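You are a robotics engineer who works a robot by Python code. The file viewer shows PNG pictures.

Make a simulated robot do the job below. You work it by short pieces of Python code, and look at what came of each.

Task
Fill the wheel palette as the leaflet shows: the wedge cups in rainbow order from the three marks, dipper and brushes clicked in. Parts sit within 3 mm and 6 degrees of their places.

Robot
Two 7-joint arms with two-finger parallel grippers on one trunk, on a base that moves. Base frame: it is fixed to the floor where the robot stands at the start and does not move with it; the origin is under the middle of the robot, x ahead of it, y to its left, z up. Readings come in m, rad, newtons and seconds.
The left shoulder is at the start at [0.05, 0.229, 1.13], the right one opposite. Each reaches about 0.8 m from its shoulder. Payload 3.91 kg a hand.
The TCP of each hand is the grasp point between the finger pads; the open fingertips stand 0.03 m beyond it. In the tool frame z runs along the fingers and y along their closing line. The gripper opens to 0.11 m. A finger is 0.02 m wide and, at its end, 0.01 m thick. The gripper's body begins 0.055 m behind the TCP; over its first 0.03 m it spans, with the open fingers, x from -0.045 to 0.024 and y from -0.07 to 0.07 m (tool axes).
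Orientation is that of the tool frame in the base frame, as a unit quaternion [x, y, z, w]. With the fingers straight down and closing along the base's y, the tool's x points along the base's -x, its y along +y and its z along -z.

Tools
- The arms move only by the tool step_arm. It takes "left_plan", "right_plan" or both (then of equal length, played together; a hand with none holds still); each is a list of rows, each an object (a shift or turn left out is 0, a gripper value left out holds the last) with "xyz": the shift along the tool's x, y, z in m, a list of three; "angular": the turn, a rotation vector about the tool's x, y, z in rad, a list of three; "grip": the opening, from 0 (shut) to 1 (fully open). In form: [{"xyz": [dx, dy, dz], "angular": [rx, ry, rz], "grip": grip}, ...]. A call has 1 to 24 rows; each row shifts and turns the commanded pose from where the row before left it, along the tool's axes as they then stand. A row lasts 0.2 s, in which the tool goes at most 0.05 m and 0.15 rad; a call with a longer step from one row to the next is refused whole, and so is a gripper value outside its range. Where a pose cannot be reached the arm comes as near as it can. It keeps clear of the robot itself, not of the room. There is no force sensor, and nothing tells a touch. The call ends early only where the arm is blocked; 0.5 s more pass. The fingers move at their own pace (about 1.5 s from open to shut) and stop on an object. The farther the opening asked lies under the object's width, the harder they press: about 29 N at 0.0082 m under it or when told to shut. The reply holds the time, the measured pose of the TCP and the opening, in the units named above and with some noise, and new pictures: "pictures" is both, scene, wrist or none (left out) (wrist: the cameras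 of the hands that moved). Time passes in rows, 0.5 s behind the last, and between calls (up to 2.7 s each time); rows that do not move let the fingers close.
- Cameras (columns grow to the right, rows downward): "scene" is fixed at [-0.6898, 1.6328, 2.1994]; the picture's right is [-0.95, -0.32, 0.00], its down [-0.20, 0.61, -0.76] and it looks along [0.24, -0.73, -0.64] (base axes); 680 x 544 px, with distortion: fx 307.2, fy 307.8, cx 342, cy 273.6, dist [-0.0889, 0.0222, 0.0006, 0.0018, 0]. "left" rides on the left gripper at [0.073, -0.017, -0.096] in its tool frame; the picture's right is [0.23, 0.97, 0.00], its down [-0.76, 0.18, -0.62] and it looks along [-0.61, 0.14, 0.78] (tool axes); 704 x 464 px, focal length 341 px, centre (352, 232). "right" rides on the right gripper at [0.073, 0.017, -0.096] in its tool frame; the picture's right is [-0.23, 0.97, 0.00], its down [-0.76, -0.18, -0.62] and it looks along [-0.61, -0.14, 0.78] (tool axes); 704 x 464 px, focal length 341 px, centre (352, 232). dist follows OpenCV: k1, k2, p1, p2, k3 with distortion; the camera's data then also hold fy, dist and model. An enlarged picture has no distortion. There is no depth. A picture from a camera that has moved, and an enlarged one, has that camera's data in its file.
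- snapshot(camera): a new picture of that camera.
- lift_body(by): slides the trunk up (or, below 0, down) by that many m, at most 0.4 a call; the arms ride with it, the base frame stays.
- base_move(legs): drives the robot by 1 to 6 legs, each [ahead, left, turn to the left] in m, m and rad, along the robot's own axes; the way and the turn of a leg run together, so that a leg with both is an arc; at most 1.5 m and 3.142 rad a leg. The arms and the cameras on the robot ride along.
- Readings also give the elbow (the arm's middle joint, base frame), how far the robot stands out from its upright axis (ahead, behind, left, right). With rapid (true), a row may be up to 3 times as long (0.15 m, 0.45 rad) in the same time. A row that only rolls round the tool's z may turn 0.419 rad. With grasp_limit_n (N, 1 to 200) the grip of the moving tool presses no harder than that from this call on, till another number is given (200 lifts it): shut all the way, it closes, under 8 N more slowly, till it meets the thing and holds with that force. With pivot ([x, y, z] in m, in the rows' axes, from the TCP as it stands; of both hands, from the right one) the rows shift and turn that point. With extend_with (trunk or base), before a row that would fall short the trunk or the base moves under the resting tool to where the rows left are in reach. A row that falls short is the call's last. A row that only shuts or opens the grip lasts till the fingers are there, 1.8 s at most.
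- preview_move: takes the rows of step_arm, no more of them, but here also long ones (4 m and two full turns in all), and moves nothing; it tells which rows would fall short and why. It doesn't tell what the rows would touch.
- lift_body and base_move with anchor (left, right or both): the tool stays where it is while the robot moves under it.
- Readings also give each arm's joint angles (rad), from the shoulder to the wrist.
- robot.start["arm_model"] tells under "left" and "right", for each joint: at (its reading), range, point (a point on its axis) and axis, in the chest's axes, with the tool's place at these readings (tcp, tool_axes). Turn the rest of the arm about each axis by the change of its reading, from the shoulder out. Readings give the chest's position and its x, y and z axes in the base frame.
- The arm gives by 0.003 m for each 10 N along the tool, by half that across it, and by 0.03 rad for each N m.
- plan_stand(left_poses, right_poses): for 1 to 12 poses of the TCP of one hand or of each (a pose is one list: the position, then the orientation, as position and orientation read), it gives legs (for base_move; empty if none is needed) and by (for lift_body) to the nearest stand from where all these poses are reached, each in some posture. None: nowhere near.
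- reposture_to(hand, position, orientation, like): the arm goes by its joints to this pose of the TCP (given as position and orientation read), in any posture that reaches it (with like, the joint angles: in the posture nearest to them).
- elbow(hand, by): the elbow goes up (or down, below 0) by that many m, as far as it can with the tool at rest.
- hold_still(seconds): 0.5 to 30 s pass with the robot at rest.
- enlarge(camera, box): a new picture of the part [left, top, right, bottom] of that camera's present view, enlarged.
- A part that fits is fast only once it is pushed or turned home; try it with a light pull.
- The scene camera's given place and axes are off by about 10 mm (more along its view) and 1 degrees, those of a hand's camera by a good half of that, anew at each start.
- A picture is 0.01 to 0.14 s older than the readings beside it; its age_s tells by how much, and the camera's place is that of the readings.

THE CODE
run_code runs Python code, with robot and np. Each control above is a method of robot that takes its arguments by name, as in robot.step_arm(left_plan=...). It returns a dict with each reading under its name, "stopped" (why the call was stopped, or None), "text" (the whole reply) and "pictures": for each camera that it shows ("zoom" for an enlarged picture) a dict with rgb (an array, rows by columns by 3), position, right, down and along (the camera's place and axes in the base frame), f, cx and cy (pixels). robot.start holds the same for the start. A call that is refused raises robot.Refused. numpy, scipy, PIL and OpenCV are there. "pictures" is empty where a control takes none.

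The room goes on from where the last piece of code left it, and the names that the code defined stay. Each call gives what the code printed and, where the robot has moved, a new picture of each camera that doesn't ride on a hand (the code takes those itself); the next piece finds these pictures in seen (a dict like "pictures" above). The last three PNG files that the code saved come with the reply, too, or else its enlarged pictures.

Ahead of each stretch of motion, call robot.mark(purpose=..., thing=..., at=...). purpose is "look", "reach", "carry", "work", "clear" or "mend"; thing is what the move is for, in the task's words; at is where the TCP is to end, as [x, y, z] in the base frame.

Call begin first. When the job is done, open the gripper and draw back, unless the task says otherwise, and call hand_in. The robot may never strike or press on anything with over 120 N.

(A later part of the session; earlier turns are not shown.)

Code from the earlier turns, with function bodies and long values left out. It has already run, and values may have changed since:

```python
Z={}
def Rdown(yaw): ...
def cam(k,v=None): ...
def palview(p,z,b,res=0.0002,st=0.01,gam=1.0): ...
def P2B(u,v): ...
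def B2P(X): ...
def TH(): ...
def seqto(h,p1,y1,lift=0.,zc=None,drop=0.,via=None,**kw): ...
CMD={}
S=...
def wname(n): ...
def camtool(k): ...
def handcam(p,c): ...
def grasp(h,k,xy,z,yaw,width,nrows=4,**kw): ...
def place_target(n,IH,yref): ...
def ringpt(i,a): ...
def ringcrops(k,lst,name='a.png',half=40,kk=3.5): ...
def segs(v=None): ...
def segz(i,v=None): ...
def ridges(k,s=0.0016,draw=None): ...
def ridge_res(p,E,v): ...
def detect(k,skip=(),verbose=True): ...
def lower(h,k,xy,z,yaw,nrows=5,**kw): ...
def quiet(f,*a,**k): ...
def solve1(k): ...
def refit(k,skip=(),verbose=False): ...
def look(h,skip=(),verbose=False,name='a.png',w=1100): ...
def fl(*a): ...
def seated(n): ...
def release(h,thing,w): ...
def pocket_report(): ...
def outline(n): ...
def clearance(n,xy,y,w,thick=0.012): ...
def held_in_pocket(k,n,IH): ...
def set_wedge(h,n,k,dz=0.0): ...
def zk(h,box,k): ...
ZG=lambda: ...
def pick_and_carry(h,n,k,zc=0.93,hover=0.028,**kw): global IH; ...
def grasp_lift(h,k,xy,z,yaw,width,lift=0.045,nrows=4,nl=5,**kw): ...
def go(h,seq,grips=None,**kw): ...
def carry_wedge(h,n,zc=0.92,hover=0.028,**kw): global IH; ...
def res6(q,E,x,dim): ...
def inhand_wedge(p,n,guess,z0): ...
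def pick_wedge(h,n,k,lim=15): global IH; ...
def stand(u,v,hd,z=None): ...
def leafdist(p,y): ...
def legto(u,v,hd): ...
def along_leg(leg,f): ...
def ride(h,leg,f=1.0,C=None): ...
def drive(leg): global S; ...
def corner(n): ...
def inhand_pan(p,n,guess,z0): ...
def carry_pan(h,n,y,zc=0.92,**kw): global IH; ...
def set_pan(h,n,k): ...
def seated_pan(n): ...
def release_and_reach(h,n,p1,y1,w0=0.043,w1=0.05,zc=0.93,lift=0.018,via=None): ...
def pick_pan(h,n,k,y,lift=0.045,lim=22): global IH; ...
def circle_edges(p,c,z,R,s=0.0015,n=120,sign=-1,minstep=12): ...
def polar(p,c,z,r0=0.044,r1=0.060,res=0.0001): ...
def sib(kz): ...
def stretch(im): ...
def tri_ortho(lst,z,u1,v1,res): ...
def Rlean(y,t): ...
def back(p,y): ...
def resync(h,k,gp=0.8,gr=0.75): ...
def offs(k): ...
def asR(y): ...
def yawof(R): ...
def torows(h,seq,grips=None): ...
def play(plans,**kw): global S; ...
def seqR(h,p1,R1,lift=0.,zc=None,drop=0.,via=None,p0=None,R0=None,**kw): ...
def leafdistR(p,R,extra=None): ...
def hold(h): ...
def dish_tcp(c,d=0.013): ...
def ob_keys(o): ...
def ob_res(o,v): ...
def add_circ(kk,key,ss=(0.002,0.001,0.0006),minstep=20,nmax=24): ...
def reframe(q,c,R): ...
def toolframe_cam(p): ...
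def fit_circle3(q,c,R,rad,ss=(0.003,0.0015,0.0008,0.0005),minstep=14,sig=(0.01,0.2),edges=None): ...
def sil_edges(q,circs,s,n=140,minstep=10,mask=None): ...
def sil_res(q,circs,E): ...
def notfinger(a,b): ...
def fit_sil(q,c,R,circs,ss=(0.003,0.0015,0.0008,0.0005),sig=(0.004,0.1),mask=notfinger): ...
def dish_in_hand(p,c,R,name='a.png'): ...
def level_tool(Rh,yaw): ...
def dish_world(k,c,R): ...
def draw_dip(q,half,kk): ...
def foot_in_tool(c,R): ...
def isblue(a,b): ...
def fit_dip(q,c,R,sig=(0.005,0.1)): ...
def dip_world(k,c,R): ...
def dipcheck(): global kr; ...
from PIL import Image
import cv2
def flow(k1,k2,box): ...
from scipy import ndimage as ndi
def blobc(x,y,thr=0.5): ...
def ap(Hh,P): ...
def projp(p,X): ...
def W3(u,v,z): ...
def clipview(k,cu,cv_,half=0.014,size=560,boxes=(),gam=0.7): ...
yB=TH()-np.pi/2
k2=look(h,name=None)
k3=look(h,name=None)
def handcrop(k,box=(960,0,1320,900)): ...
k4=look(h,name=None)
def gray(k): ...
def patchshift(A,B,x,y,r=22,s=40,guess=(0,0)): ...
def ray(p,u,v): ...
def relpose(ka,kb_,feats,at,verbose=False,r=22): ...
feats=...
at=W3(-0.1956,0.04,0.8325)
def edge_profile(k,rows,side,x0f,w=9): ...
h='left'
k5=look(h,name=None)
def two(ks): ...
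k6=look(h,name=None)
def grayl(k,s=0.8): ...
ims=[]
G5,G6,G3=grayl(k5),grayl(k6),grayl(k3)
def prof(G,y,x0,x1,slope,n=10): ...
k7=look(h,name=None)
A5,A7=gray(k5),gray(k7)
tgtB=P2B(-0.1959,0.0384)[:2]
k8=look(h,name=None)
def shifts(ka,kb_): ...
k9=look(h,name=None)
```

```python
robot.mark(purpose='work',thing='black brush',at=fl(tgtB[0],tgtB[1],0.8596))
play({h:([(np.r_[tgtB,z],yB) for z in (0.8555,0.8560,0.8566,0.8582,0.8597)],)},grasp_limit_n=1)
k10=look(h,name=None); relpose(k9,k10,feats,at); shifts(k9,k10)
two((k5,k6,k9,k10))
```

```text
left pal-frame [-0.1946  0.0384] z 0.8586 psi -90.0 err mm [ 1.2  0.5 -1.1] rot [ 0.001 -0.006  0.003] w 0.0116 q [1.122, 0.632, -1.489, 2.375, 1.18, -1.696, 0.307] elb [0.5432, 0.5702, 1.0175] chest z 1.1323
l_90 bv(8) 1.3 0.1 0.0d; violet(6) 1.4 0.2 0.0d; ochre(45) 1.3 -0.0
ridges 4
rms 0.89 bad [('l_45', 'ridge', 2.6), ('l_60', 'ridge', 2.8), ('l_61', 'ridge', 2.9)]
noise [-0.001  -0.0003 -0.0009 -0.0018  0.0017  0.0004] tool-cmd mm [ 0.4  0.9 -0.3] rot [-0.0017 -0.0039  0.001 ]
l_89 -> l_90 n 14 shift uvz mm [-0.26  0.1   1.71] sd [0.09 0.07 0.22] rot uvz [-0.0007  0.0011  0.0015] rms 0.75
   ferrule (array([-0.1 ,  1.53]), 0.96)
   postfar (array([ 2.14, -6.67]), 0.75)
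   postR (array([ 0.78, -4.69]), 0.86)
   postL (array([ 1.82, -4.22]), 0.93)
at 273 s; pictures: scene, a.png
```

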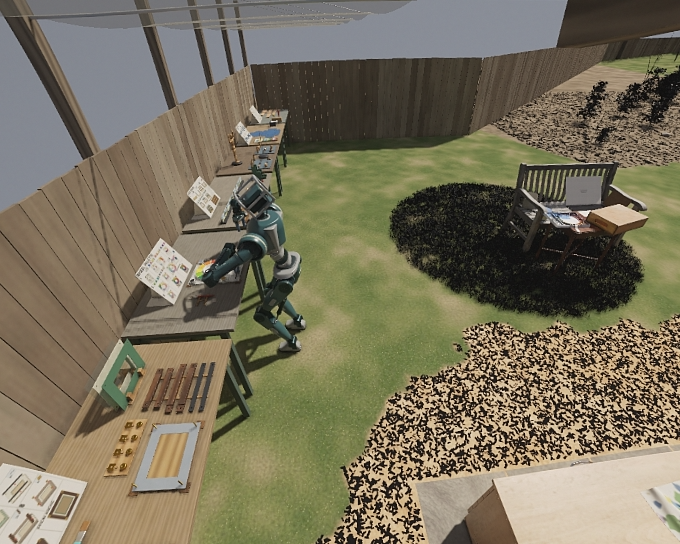

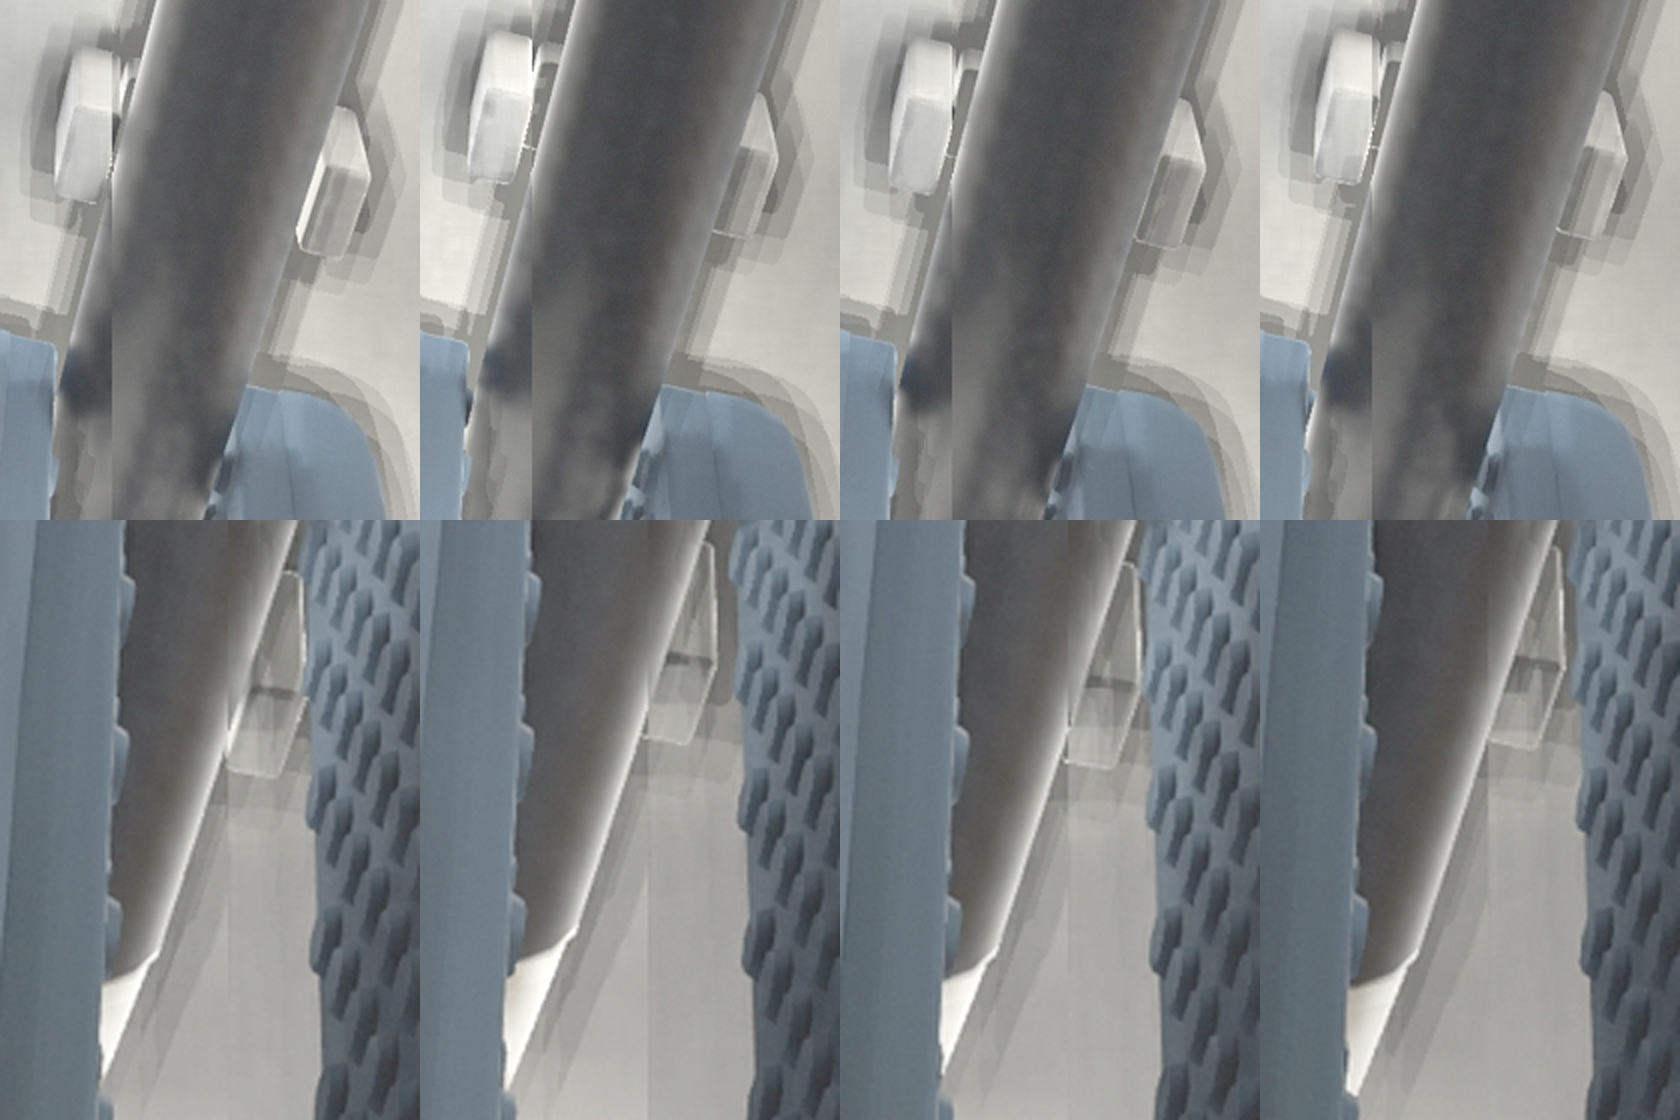

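```python
def find_edges(k,init=None):
    G=grayl(k,0.7); out={}
    # approximate edge lines from k5 crop
    L=lambda y: np.interp(y,[0,298,440],[1194.5,1089.5,1054]); Rr=lambda y: np.interp(y,[0,325,525],[1264.5,1190.5,1127.5])
    for nm,f,sg,rows in (('L',L,1,list(range(20,290,30))),('R',Rr,-1,list(range(20,320,30))),('L2',L,1,[315,345]),('R2',Rr,-1,[350,370,495,510])):
        r=[]
        for y in rows:
            sl=(f(y+5)-f(y-5))/10; xs,pv=prof(G,y,f(y)-7,f(y)+7,sl,n=6); d=np.gradient(pv)*sg; i=int(np.argmax(d[2:-2]))+2
            den=d[i-1]-2*d[i]+d[i+1]; r.append((xs[i]+0.25*0.5*(d[i-1]-d[i+1])/den,y))
        out[nm]=np.array(r)
    return out
E={k:find_edges(k) for k in (k2,k3,k4,k5,k6,k7,k8,k9,k10)}
np.set_printoptions(linewidth=200,suppress=True)
for k in E:
    print(k,'L',(E[k]['L'][:,0]-E[k5]['L'][:,0]).round(1),'L2',(E[k]['L2'][:,0]-E[k5]['L2'][:,0]).round(1)); print('     R',(E[k]['R'][:,0]-E[k5]['R'][:,0]).round(1),'R2',(E[k]['R2'][:,0]-E[k5]['R2'][:,0]).round(1))
print(E[k5])
```

```text
l_82 L [-0.   0.   0.  -0.  -0.  -0.  -0.1 -0.  -0.1] L2 [-0. -0.]
     R [-0.1 -0.2 -0.1 -0.1 -0.1 -0.1 -0.1 -0.1 -0.1 -0.1] R2 [-0.1 -0.3  0.3 -0.2]
l_83 L [-0.3 -0.3 -0.3 -0.3 -0.3 -0.2 -0.2 -0.3 -0.2] L2 [-0.1 -0.1]
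     R [-0.4 -0.4 -0.4 -0.3 -0.3 -0.4 -0.3 -0.3 -0.3 -0.3] R2 [-0.3 -0.2 -0.1 -0.2]
l_84 L [-0.  0.  0.  0.  0. -0.  0. -0.  0.] L2 [0.  0.1]
     R [-0. -0. -0.  0.  0.  0.  0.  0.  0.  0.] R2 [0.  0.1 0.2 0.1]
l_85 L [0. 0. 0. 0. 0. 0. 0. 0. 0.] L2 [0. 0.]
     R [0. 0. 0. 0. 0. 0. 0. 0. 0. 0.] R2 [0. 0. 0. 0.]
l_86 L [ 0.6  0.6  0.4  0.3  0.1  0.1 -0.1 -0.2 -0.3] L2 [-0.2 -0.4]
     R [-0.3 -0.4 -0.5 -0.5 -0.6 -0.8 -0.9 -1.  -1.1 -1.2] R2 [-1.6 -1.6 -1.9 -2.1]
l_87 L [0.5 0.5 0.4 0.3 0.3 0.3 0.1 0.1 0. ] L2 [ 0.1 -0. ]
     R [-0.  -0.  -0.1 -0.1 -0.2 -0.3 -0.3 -0.4 -0.4 -0.5] R2 [-0.7 -0.7 -0.9 -1. ]
l_88 L [1.3 1.2 1.2 1.1 0.9 0.9 0.8 0.7 0.7] L2 [0.6 0.5]
     R [1.  0.9 0.9 0.8 0.7 0.6 0.6 0.5 0.5 0.4] R2 [ 0.2  0.1 -0.1 -0.3]
l_89 L [1.  1.  0.9 0.9 0.8 0.7 0.6 0.6 0.5] L2 [0.5 0.4]
     R [0.8 0.8 0.6 0.6 0.6 0.5 0.4 0.4 0.3 0.2] R2 [ 0.  -0.  -0.2 -0.3]
l_90 L [0.9 0.9 0.8 0.8 0.8 0.7 0.6 0.6 0.6] L2 [0.5 0.5]
     R [0.8 0.7 0.7 0.7 0.7 0.6 0.6 0.5 0.5 0.4] R2 [0.5 0.4 0.3 0.3]
{'L': array([[1184.5756,   20.    ],
       [1174.1823,   50.    ],
       [1163.7731,   80.    ],
       [1153.3904,  110.    ],
       [1143.0353,  140.    ],
       [1132.5965,  170.    ],
       [1122.2767,  200.    ],
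       [1111.8853,  230.    ],
       [1101.5265,  260.    ]]), 'R': array([[1260.5984,   20.    ],
       [1253.6619,   50.    ],
       [1246.7008,   80.    ],
       [1239.7078,  110.    ],
       [1232.7291,  140.    ],
       [1225.7833,  170.    ],
       [1218.7749,  200.    ],
       [1211.8196,  230.    ],
       [1204.8031,  260.    ],
       [1197.8186,  290.    ]]), 'L2': array([[1083.936 ,  315.    ],
       [1076.2533,  345.    ]]), 'R2': array([[1181.5072,  350.    ],
       [1175.058 ,  370.    ],
       [1135.0025,  495.    ],
       [1130.3911,  510.    ]])}
at 273 s; pictures: none, as the robot has not moved
```

```python
tgtB=P2B(-0.1957,0.0392)[:2]
robot.mark(purpose='mend',thing='black brush',at=fl(tgtB[0],tgtB[1],0.8574))
seq=[(np.r_[tgtB,z],yB) for z in (0.8597,0.8635,0.8695,0.8725,0.8715,0.8675,0.8635,0.8615)]
play({h:(seq,)},grasp_limit_n=200)
k11=look(h,name=None); relpose(k5,k11,feats,at+[0,0,0.002])
def eshift(k,ref=k5):
    E[k]=find_edges(k); E[ref]=E.get(ref) or find_edges(ref)
    dl=E[k]['L'][:,0]-E[ref]['L'][:,0]; dr=E[k]['R'][:9,0]-E[ref]['R'][:9,0]
    m=patchshift(gray(ref),gray(k),1022,822,r=9,s=20)
    print('  in hand: centre px',((dl+dr)/2)[[0,4,8]].round(2),'width px',np.mean(dr-dl).round(2),'ferrule',None if m is None else m[1].round(2))
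eshift(k11)
play({h:([(np.r_[tgtB,z],yB) for z in (0.8588,0.8566)],)})
k12=look(h,name=None); relpose(k5,k12,feats,at); eshift(k12)
two((k3,k5,k11,k12))
```

```text
left pal-frame [-0.1959  0.0378] z 0.8623 psi -90.0 err mm [ 0.4 -1.4  0.8] rot [ 0.001 -0.006  0.003] w 0.0111 q [1.126, 0.634, -1.48, 2.381, 1.189, -1.702, 0.309] elb [0.547, 0.5656, 1.018] chest z 1.1324
l_91 bv(8) -1.1 -0.4 -0.0d; violet(6) -1.1 -0.3 -0.1d; ochre(49) -0.9 -0.5
ridges 5
rms 0.88 bad [('l_45', 'ridge', 2.6), ('l_60', 'ridge', 2.8), ('l_61', 'ridge', 2.9)]
noise [ 0.0007  0.0003 -0.0003 -0.0002  0.      0.0007] tool-cmd mm [0.  0.9 1.2] rot [-0.0002 -0.0026  0.0017]
l_85 -> l_91 n 14 shift uvz mm [0.17 0.59 4.94] sd [0.16 0.15 0.44] rot uvz [-0.0004  0.0006  0.0005] rms 1.16
  in hand: centre px [0.7  0.55 0.45] width px -0.12 ferrule [0.02 0.25]
left pal-frame [-0.1943  0.0375] z 0.8574 psi -90.0 err mm [ 2.  -1.   0.8] rot [ 0.001 -0.006  0.006] w 0.0111 q [1.115, 0.634, -1.492, 2.374, 1.171, -1.695, 0.305] elb [0.5422, 0.5692, 1.0162] chest z 1.1324
l_92 bv(8) 0.0 -0.4 0.1d; violet(6) 0.0 -0.4 0.0d; ochre(43) -0.2 -0.4
ridges 5
rms 0.88 bad [('l_45', 'ridge', 2.6), ('l_60', 'ridge', 2.8), ('l_61', 'ridge', 2.9)]
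noise [ 0.0007  0.     -0.0003 -0.0013  0.0021  0.0003] tool-cmd mm [0.2 0.2 0.9] rot [ 0.0011 -0.0029  0.0028]
l_85 -> l_92 n 14 shift uvz mm [ 0.08  0.08 -0.18] sd [0.04 0.03 0.09] rot uvz [ 0.0001  0.0023 -0.0001] rms 0.38
  in hand: centre px [0.63 0.52 0.39] width px -0.1 ferrule [-0.12  0.16]
at 276 s; pictures: scene, a.png
```

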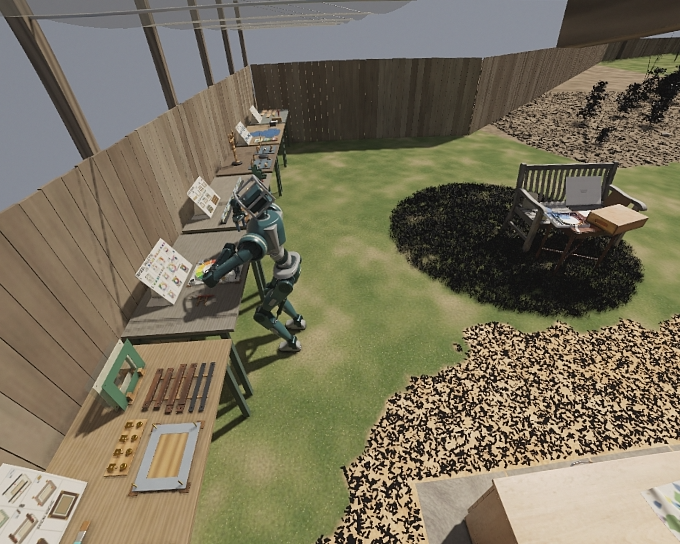

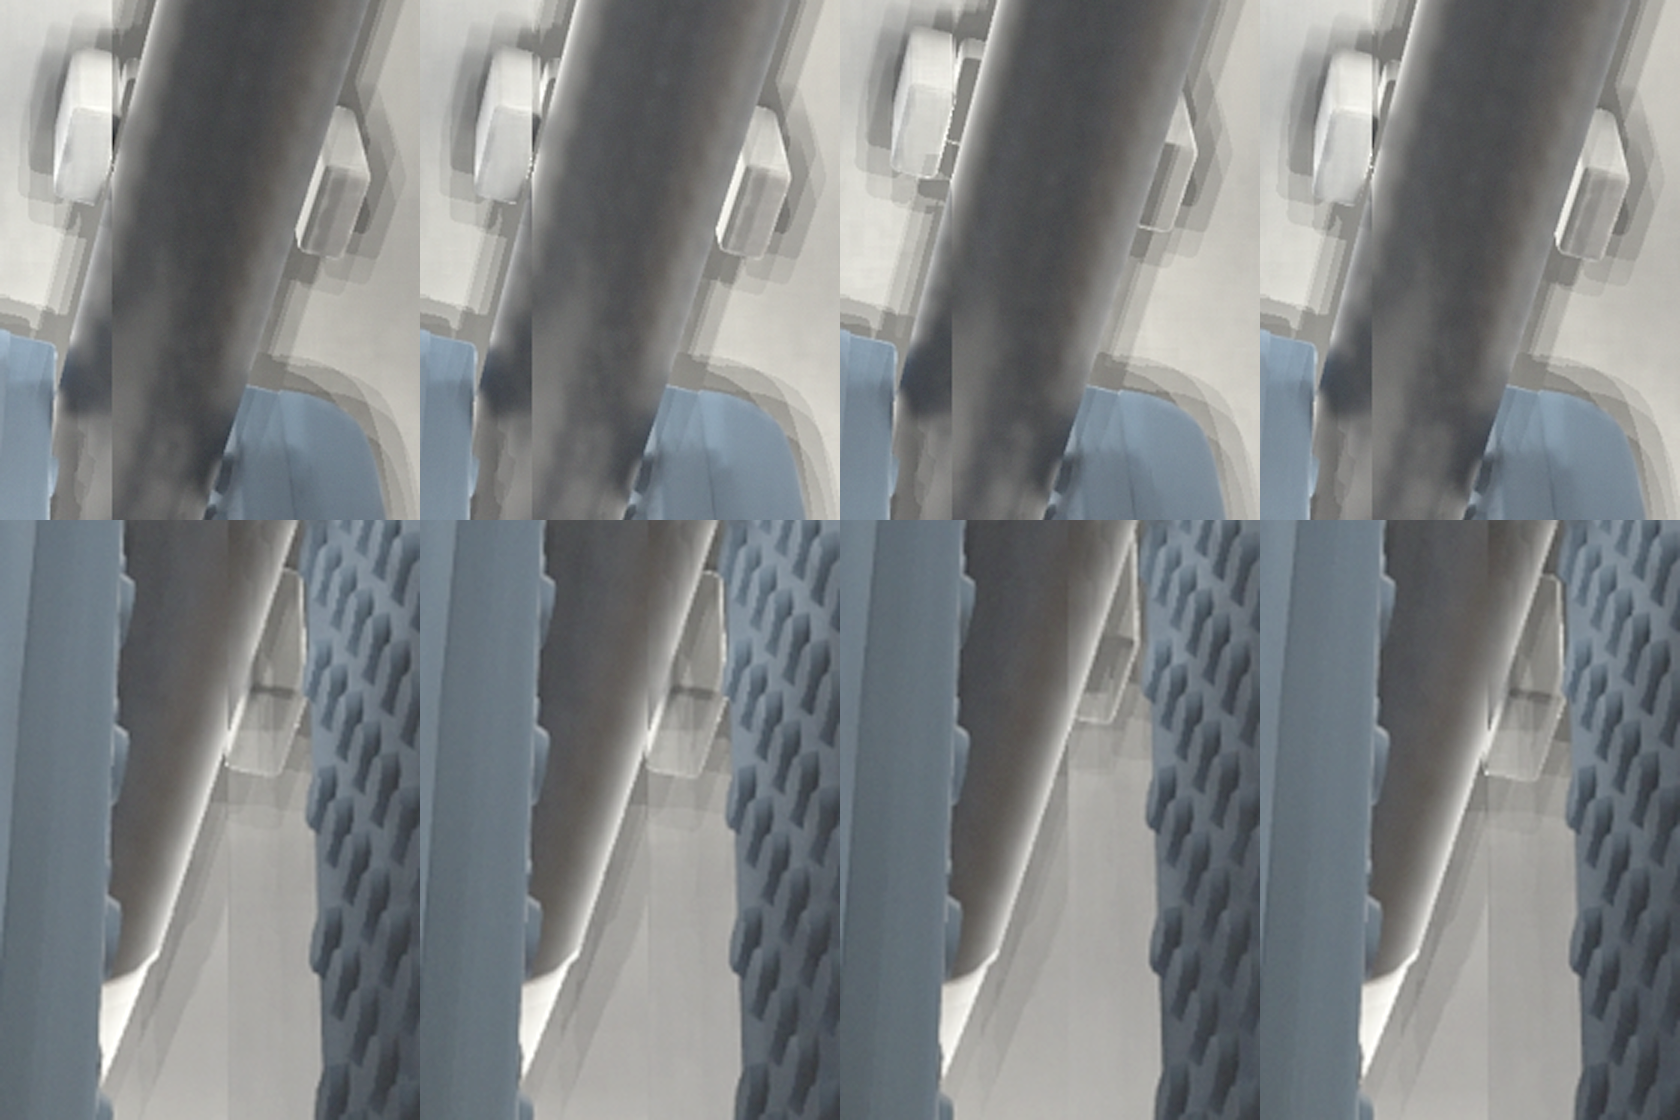

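```python
tgtB=P2B(-0.1958,0.0386)[:2]
robot.mark(purpose='work',thing='black brush',at=fl(tgtB[0],tgtB[1],0.857))
play({h:([(np.r_[tgtB,z],yB) for z in (0.8540,0.8512,0.8502,0.8502,0.8530,0.8552,0.8560)],)})
k13=look(h,name=None); relpose(k5,k13,feats,at); eshift(k13)
def vv(d): return P2B(-0.1958,0.0386+d)[:2]
play({h:([(np.r_[vv(d),z],yB) for d,z in ((0,0.8562),(0,0.8565),(0,0.8568),(0.0012,0.8568),(0.0025,0.8568))],)},grasp_limit_n=1)
k14=look(h,name=None); relpose(k5,k14,feats,at); eshift(k14); shifts(k13,k14)
two((k5,k12,k13,k14))
```

```text
left pal-frame [-0.1943  0.0374] z 0.8574 psi -90.0 err mm [ 1.8 -0.5  1.4] rot [-0.002 -0.006  0.003] w 0.0111 q [1.115, 0.634, -1.491, 2.375, 1.171, -1.695, 0.305] elb [0.5462, 0.566, 1.0173] chest z 1.1321
l_93 bv(8) -0.2 -0.3 0.0d; violet(6) -0.2 -0.2 0.0d; ochre(43) -0.3 -0.3
ridges 5
rms 0.88 bad [('l_45', 'ridge', 2.6), ('l_60', 'ridge', 2.8), ('l_61', 'ridge', 2.9)]
noise [ 0.0005  0.0001 -0.0004 -0.0008  0.0019  0.0002] tool-cmd mm [-0.1  0.7  1.7] rot [ 0.0007 -0.0043  0.0023]
l_85 -> l_93 n 14 shift uvz mm [ 0.02 -0.02 -0.05] sd [0.03 0.02 0.05] rot uvz [-0.001   0.0008 -0.0004] rms 0.23
  in hand: centre px [0.3  0.25 0.19] width px -0.11 ferrule [-0.05  0.29]
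left pal-frame [-0.1938  0.0382] z 0.8567 psi -90.0 err mm [ 3.  -1.9 -0.1] rot [ 0.001 -0.006  0.004] w 0.0121 q [1.115, 0.637, -1.491, 2.379, 1.169, -1.695, 0.302] elb [0.5412, 0.5668, 1.0194] chest z 1.1323
l_94 bv(8) 0.5 0.3 -0.2d; violet(6) 0.3 0.3 -0.2d; ochre(43) 0.7 0.3
ridges 5
rms 0.88 bad [('l_45', 'ridge', 2.7), ('l_60', 'ridge', 2.8), ('l_61', 'ridge', 2.9)]
noise [-0.0005 -0.     -0.0003  0.0014  0.0013  0.002 ] tool-cmd mm [ 0.8 -1.2  1. ] rot [-0.0021 -0.0052  0.0023]
l_85 -> l_94 n 14 shift uvz mm [ 0.03  0.28 -0.05] sd [0.13 0.09 0.3 ] rot uvz [-0.0034  0.0003 -0.0002] rms 1.05
  in hand: centre px [0.66 0.5  0.35] width px -0.57 ferrule [-1.13  1.13]
   ferrule (array([-1.04,  0.81]), 0.96)
   postfar (array([-0.71,  0.79]), 0.9)
   postR (array([-0.77,  2.22]), 0.99)
   postL (array([-0.34,  1.48]), 0.97)
at 278 s; pictures: scene, a.png
```

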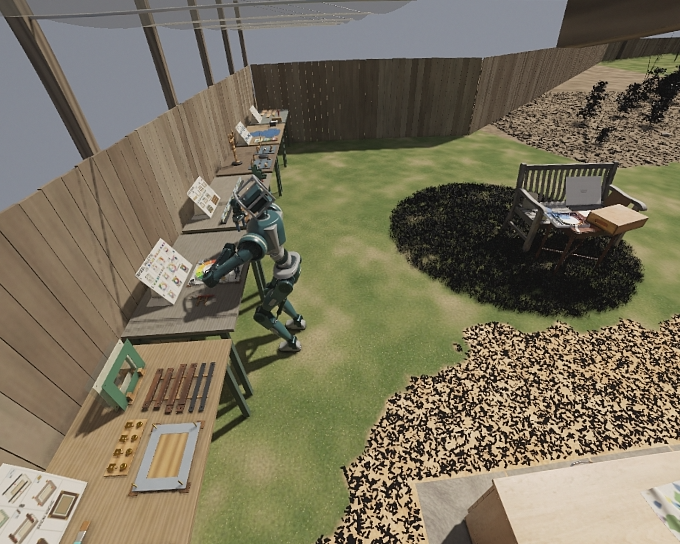

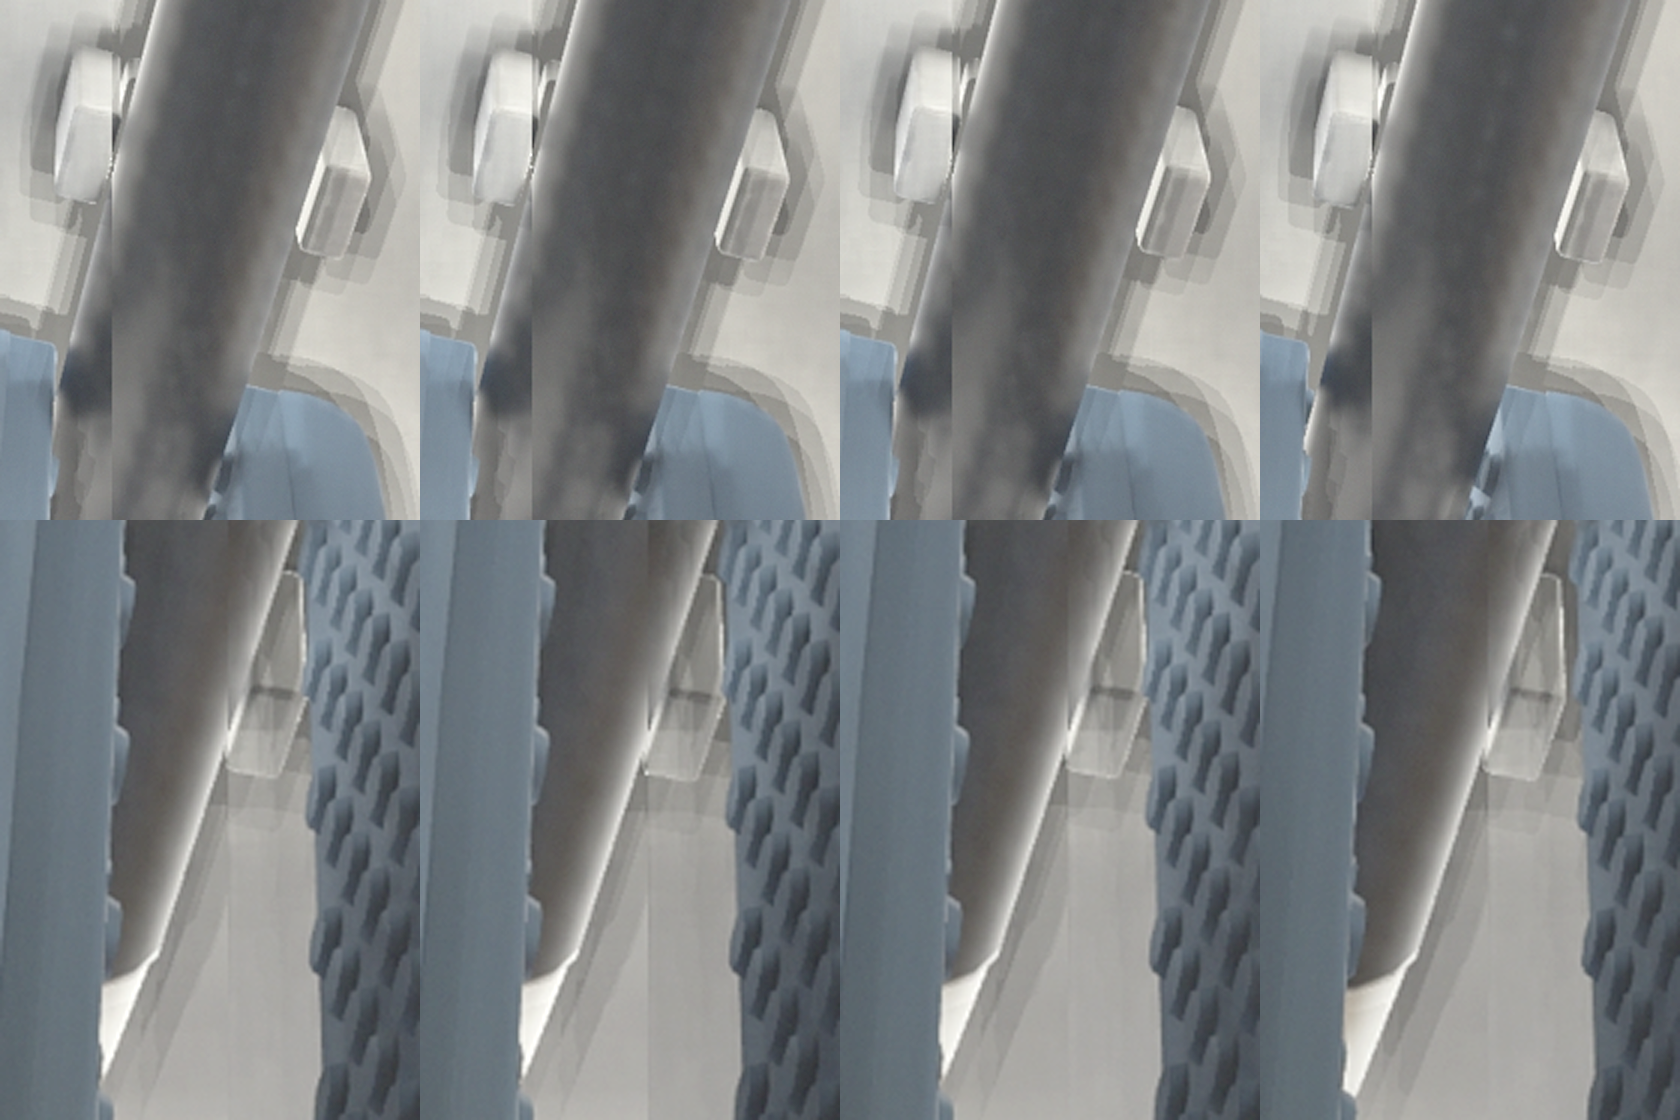

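```python
hovR=np.r_[P2B(-0.0055,0.2715)[:2],0.8835]
robot.mark(purpose='clear',thing='black brush',at=fl(tgtB[0],tgtB[1],0.895))
play({h:([(np.r_[vv(0.0005),0.8566],yB),(np.r_[vv(0.0005),0.8566],yB)],{1:0.0185})})
k15=look(h,name=None); relpose(k5,k15,feats,at); eshift(k15); shifts(k13,k15)
print(S['left_grip_width'])
two((k5,k13,k14,k15))
sq=seqto(h,hovR,TH(),lift=0.035,zc=0.905,drop=0.012)
pp=CMD[h]['p']
for s in sq:
    print(B2P(s[0]).round(4),s[0][2].round(4),round(np.degrees(s[1]-TH()),1), 'step',round(np.linalg.norm(s[0]-pp),4)); pp=s[0]
```

```text
left pal-frame [-0.1937  0.0377] z 0.8569 psi -90.0 err mm [ 2.4 -0.4  0.3] rot [ 0.003 -0.007  0.003] w 0.0189 q [1.117, 0.632, -1.491, 2.375, 1.171, -1.7, 0.305] elb [0.5458, 0.5693, 1.0182] chest z 1.1324
l_95 bv(8) 0.1 -0.6 -0.1d; violet(6) 0.0 -0.7 -0.1d; ochre(45) -0.2 -0.4
ridges 5
rms 0.87 bad [('l_45', 'ridge', 2.7), ('l_60', 'ridge', 2.8), ('l_61', 'ridge', 2.9)]
noise [ 0.0008 -0.0001  0.0001 -0.001   0.0009  0.0015] tool-cmd mm [0.1 0.6 1.2] rot [ 0.0036 -0.0037  0.0013]
l_85 -> l_95 n 13 shift uvz mm [0.1  0.38 0.2 ] sd [0.02 0.02 0.06] rot uvz [ 0.0033  0.0008 -0.0009] rms 0.19
  in hand: centre px [-1.63 -1.49 -1.34] width px -0.88 ferrule [-1.66  1.77]
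   ferrule (array([-1.39,  1.23]), 0.96)
   postfar (array([-1.62,  1.14]), 0.86)
   postR (array([-1.87,  1.31]), 0.98)
   postL (array([-0.76, -0.56]), 0.93)
0.0189
[-0.1958  0.0391] 0.871 -90.0 step 0.0144
[-0.1914  0.0445] 0.8949 -87.9 step 0.0249
[-0.1741  0.0655] 0.8983 -79.8 step 0.0275
[-0.1569  0.0866] 0.9 -71.6 step 0.0273
[-0.1396  0.1077] 0.901 -63.4 step 0.0273
[-0.1224  0.1288] 0.9017 -55.3 step 0.0273
[-0.1051  0.1499] 0.9021 -47.1 step 0.0273
[-0.0878  0.171 ] 0.9022 -38.9 step 0.0272
[-0.0706  0.192 ] 0.9021 -30.8 step 0.0272
[-0.0533  0.2131] 0.9016 -22.6 step 0.0273
[-0.036   0.2342] 0.9008 -14.4 step 0.0273
[-0.0188  0.2553] 0.8993 -6.3 step 0.0273
[-0.0063  0.2705] 0.8966 -0.4 step 0.0198
[-0.0055  0.2715] 0.8835 0.0 step 0.0131
at 279 s; pictures: scene, a.png
```

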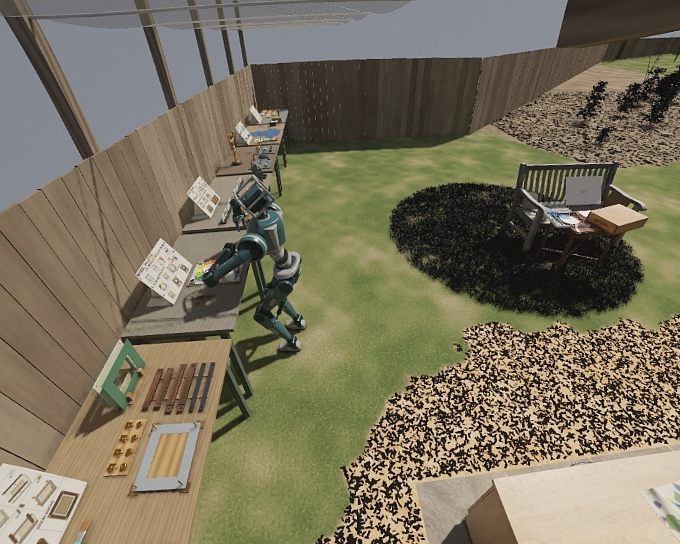

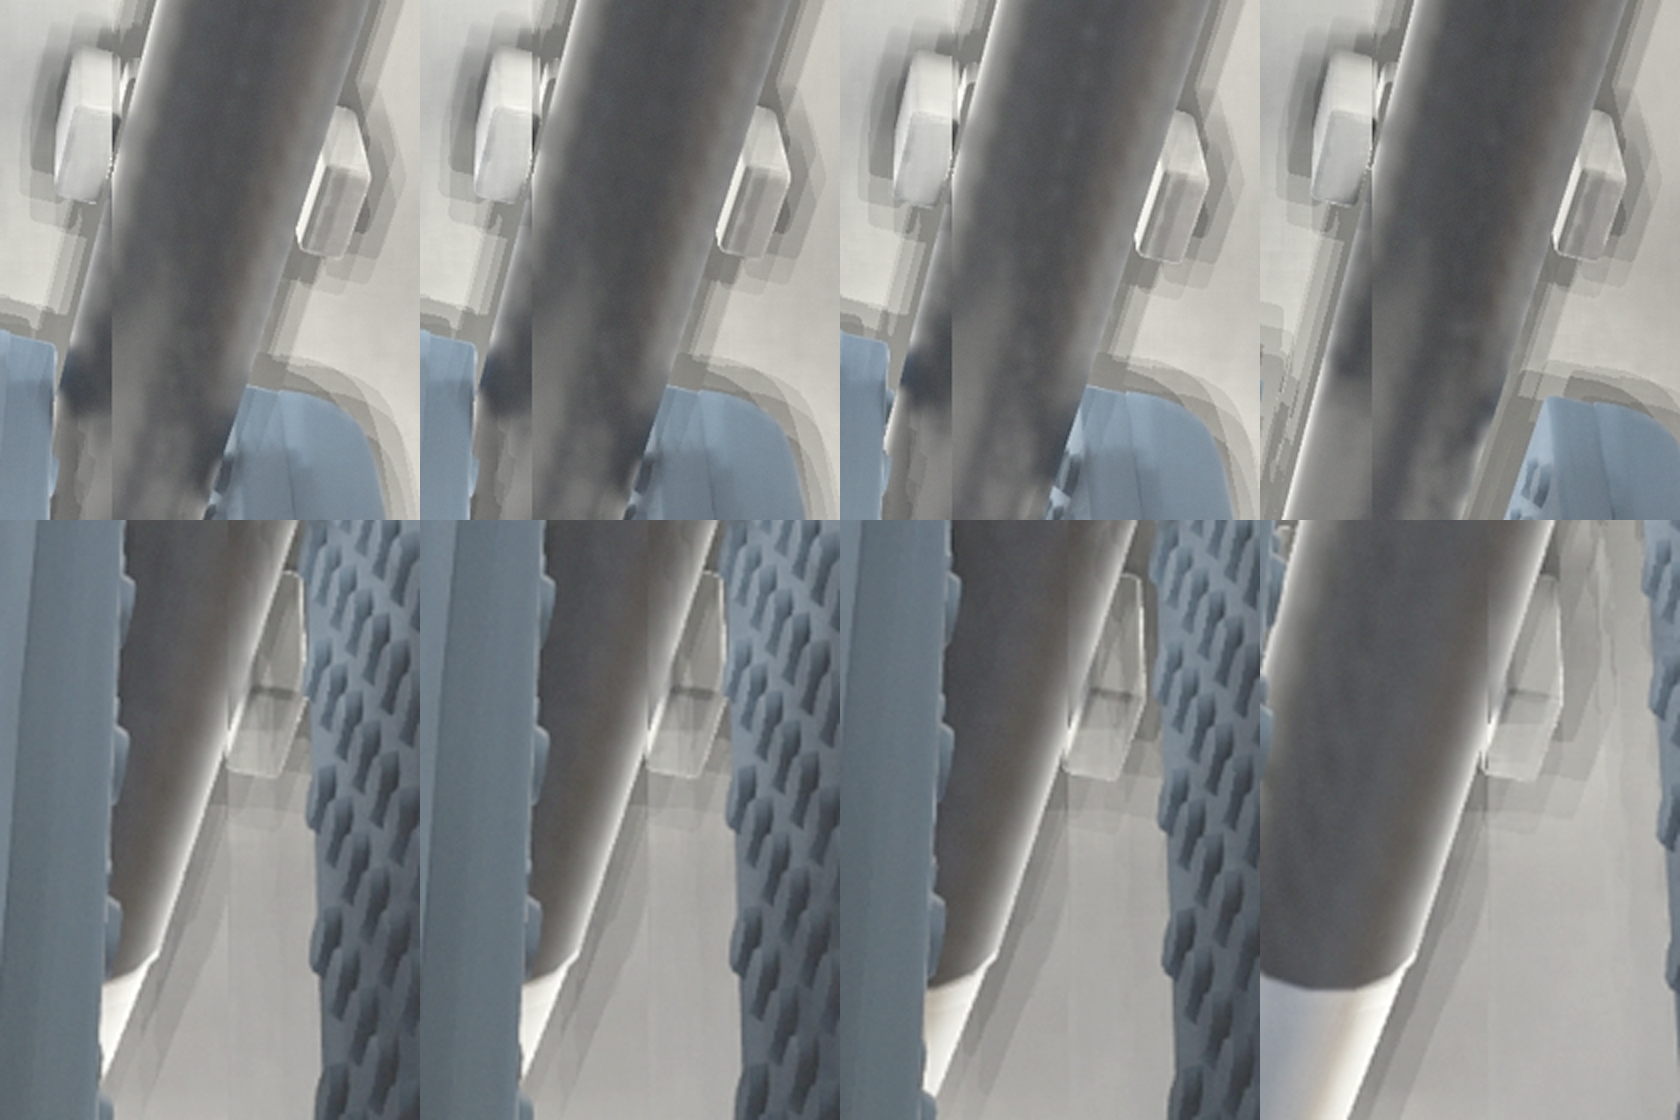

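```python
robot.mark(purpose='reach',thing='red brush',at=fl(hovR[0],hovR[1],0.857))
go(h,sq,{4:0.026},grasp_limit_n=200)
kr0=look(h,name=None)
t,R=camtool(kr0); print(B2P(t),t[2],S['left_grip_width'])
Image.fromarray(palview(cam(kr0),0.8302,(-0.1,0.11,0.24,0.36),res=0.00015,st=0.01,gam=0.7)).save('b.png')
im=Image.fromarray(Z[kr0]['rgb']); im.thumbnail((1500,1500)); im.save('a.png')
```

```text
rows 14
every row is in reach
left pal-frame [-0.0055  0.2718] z 0.8853 psi 0.0 err mm [-0.2  0.3  1.8] rot [ 0.005 -0.005  0.003] w 0.0257 q [1.091, 1.248, -1.187, 1.895, 1.403, -1.545, 0.794] elb [0.39, 0.6549, 1.0837] chest z 1.1322
l_96 black(46) 1.3 0.2
ridges 3
rms 0.87 bad [('l_45', 'ridge', 2.7), ('l_60', 'ridge', 2.8), ('l_61', 'ridge', 2.9)]
noise [-0.0003 -0.0002  0.0004 -0.0015 -0.0001 -0.0005] tool-cmd mm [-0.8 -0.4  1.1] rot [ 0.0036 -0.0021  0.0011]
[-0.0064  0.2715] 0.8846212328471862 0.0257
at 283 s; pictures: scene, b.png, a.png
```

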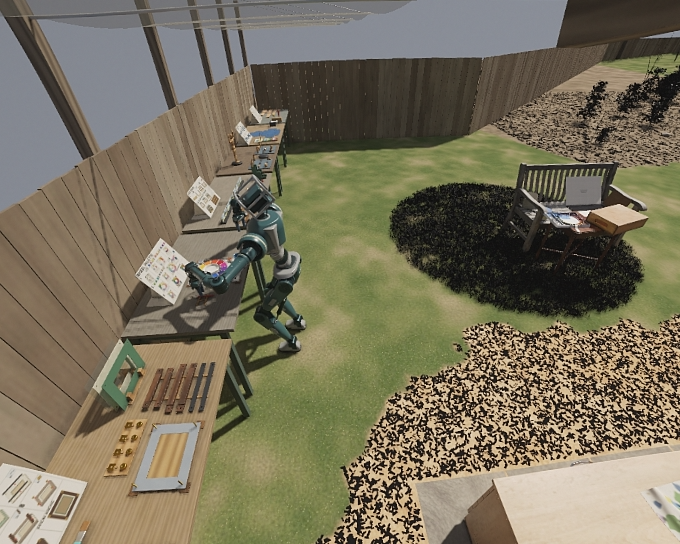

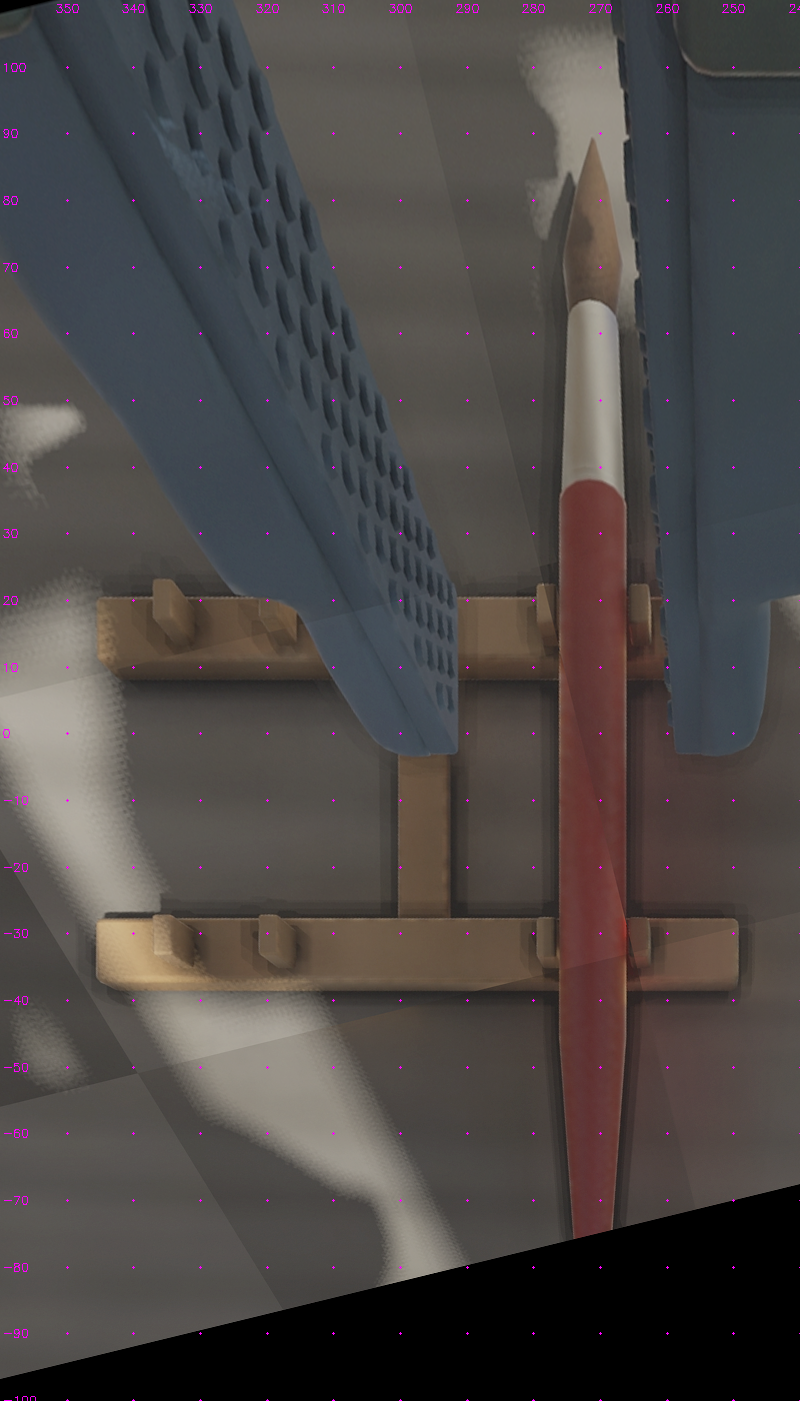

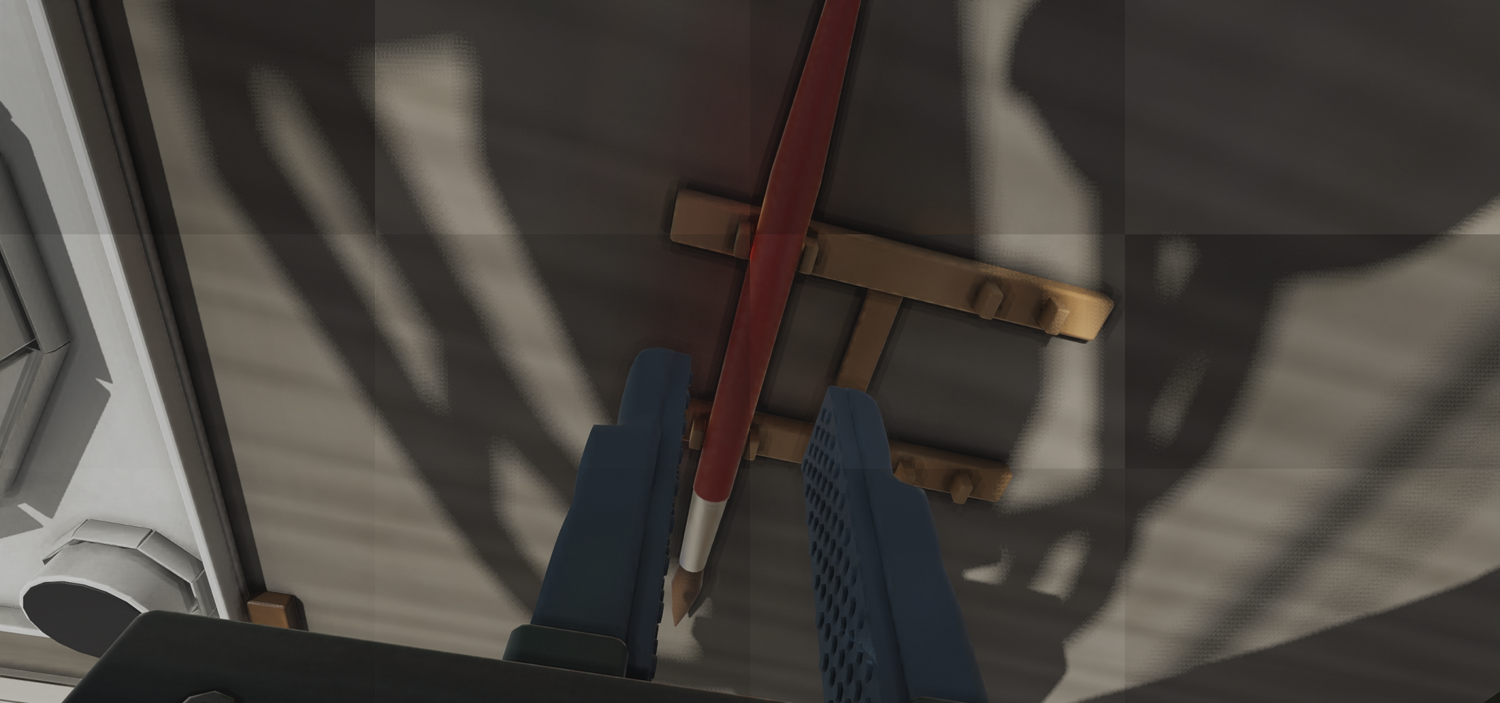

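```python
g=P2B(-0.0055,0.2711)[:2]
robot.mark(purpose='reach',thing='red brush',at=fl(g[0],g[1],0.855))
lower(h,kr0,g,0.8550,TH(),nrows=4)
if abs(S['left_position'][2]-0.855)<0.003:
    play({h:([(CMD[h]['p'].copy(),CMD[h]['y'])],{0:0.0})})
kgr=look(h,name=None)
t,R=camtool(kgr); print(S['left_grip_width'], B2P(t),t[2],(R*Rdown(TH()).inv()).as_rotvec())
im=Image.fromarray(Z[kgr]['rgb']); im.thumbnail((1500,1500)); im.save('a.png')
Image.fromarray(palview(cam(kgr),0.8295,(-0.1,0.11,0.24,0.36),res=0.00015,st=0.01,gam=0.7)).save('b.png')
```

```text
resync [-0.7 -0.3  0.9] [ 0.0032 -0.0025  0.0015]
offset [0.  0.  0.4] [0. 0. 0.] shift [  0.8  -0.1 -29.8]
left pal-frame [-0.0043  0.2701] z 0.8554 psi 0.0 err mm [ 1.5 -0.5  0.8] rot [-0.002 -0.     0.001] w 0.0257 q [1.084, 1.234, -1.264, 1.864, 1.377, -1.466, 0.787] elb [0.3949, 0.6529, 1.0814] chest z 1.13
left pal-frame [-0.0043  0.27  ] z 0.8555 psi 0.0 err mm [ 1.5 -0.6  0.9] rot [-0.002 -0.     0.001] w 0.009 q [1.084, 1.234, -1.264, 1.864, 1.377, -1.466, 0.789] elb [0.3949, 0.6529, 1.0814] chest z 1.13
l_97 
ridges 0
rms 0.87 bad [('l_45', 'ridge', 2.7), ('l_60', 'ridge', 2.8), ('l_61', 'ridge', 2.9)]
noise [0. 0. 0. 0. 0. 0.] tool-cmd mm [ 0.2 -0.2  0.9] rot [-0.0033 -0.0016 -0.0012]
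0.009 [-0.0054  0.2709] 0.855533801752656 [-0.0033 -0.0016 -0.0012]
at 285 s; pictures: scene, a.png, b.png
```

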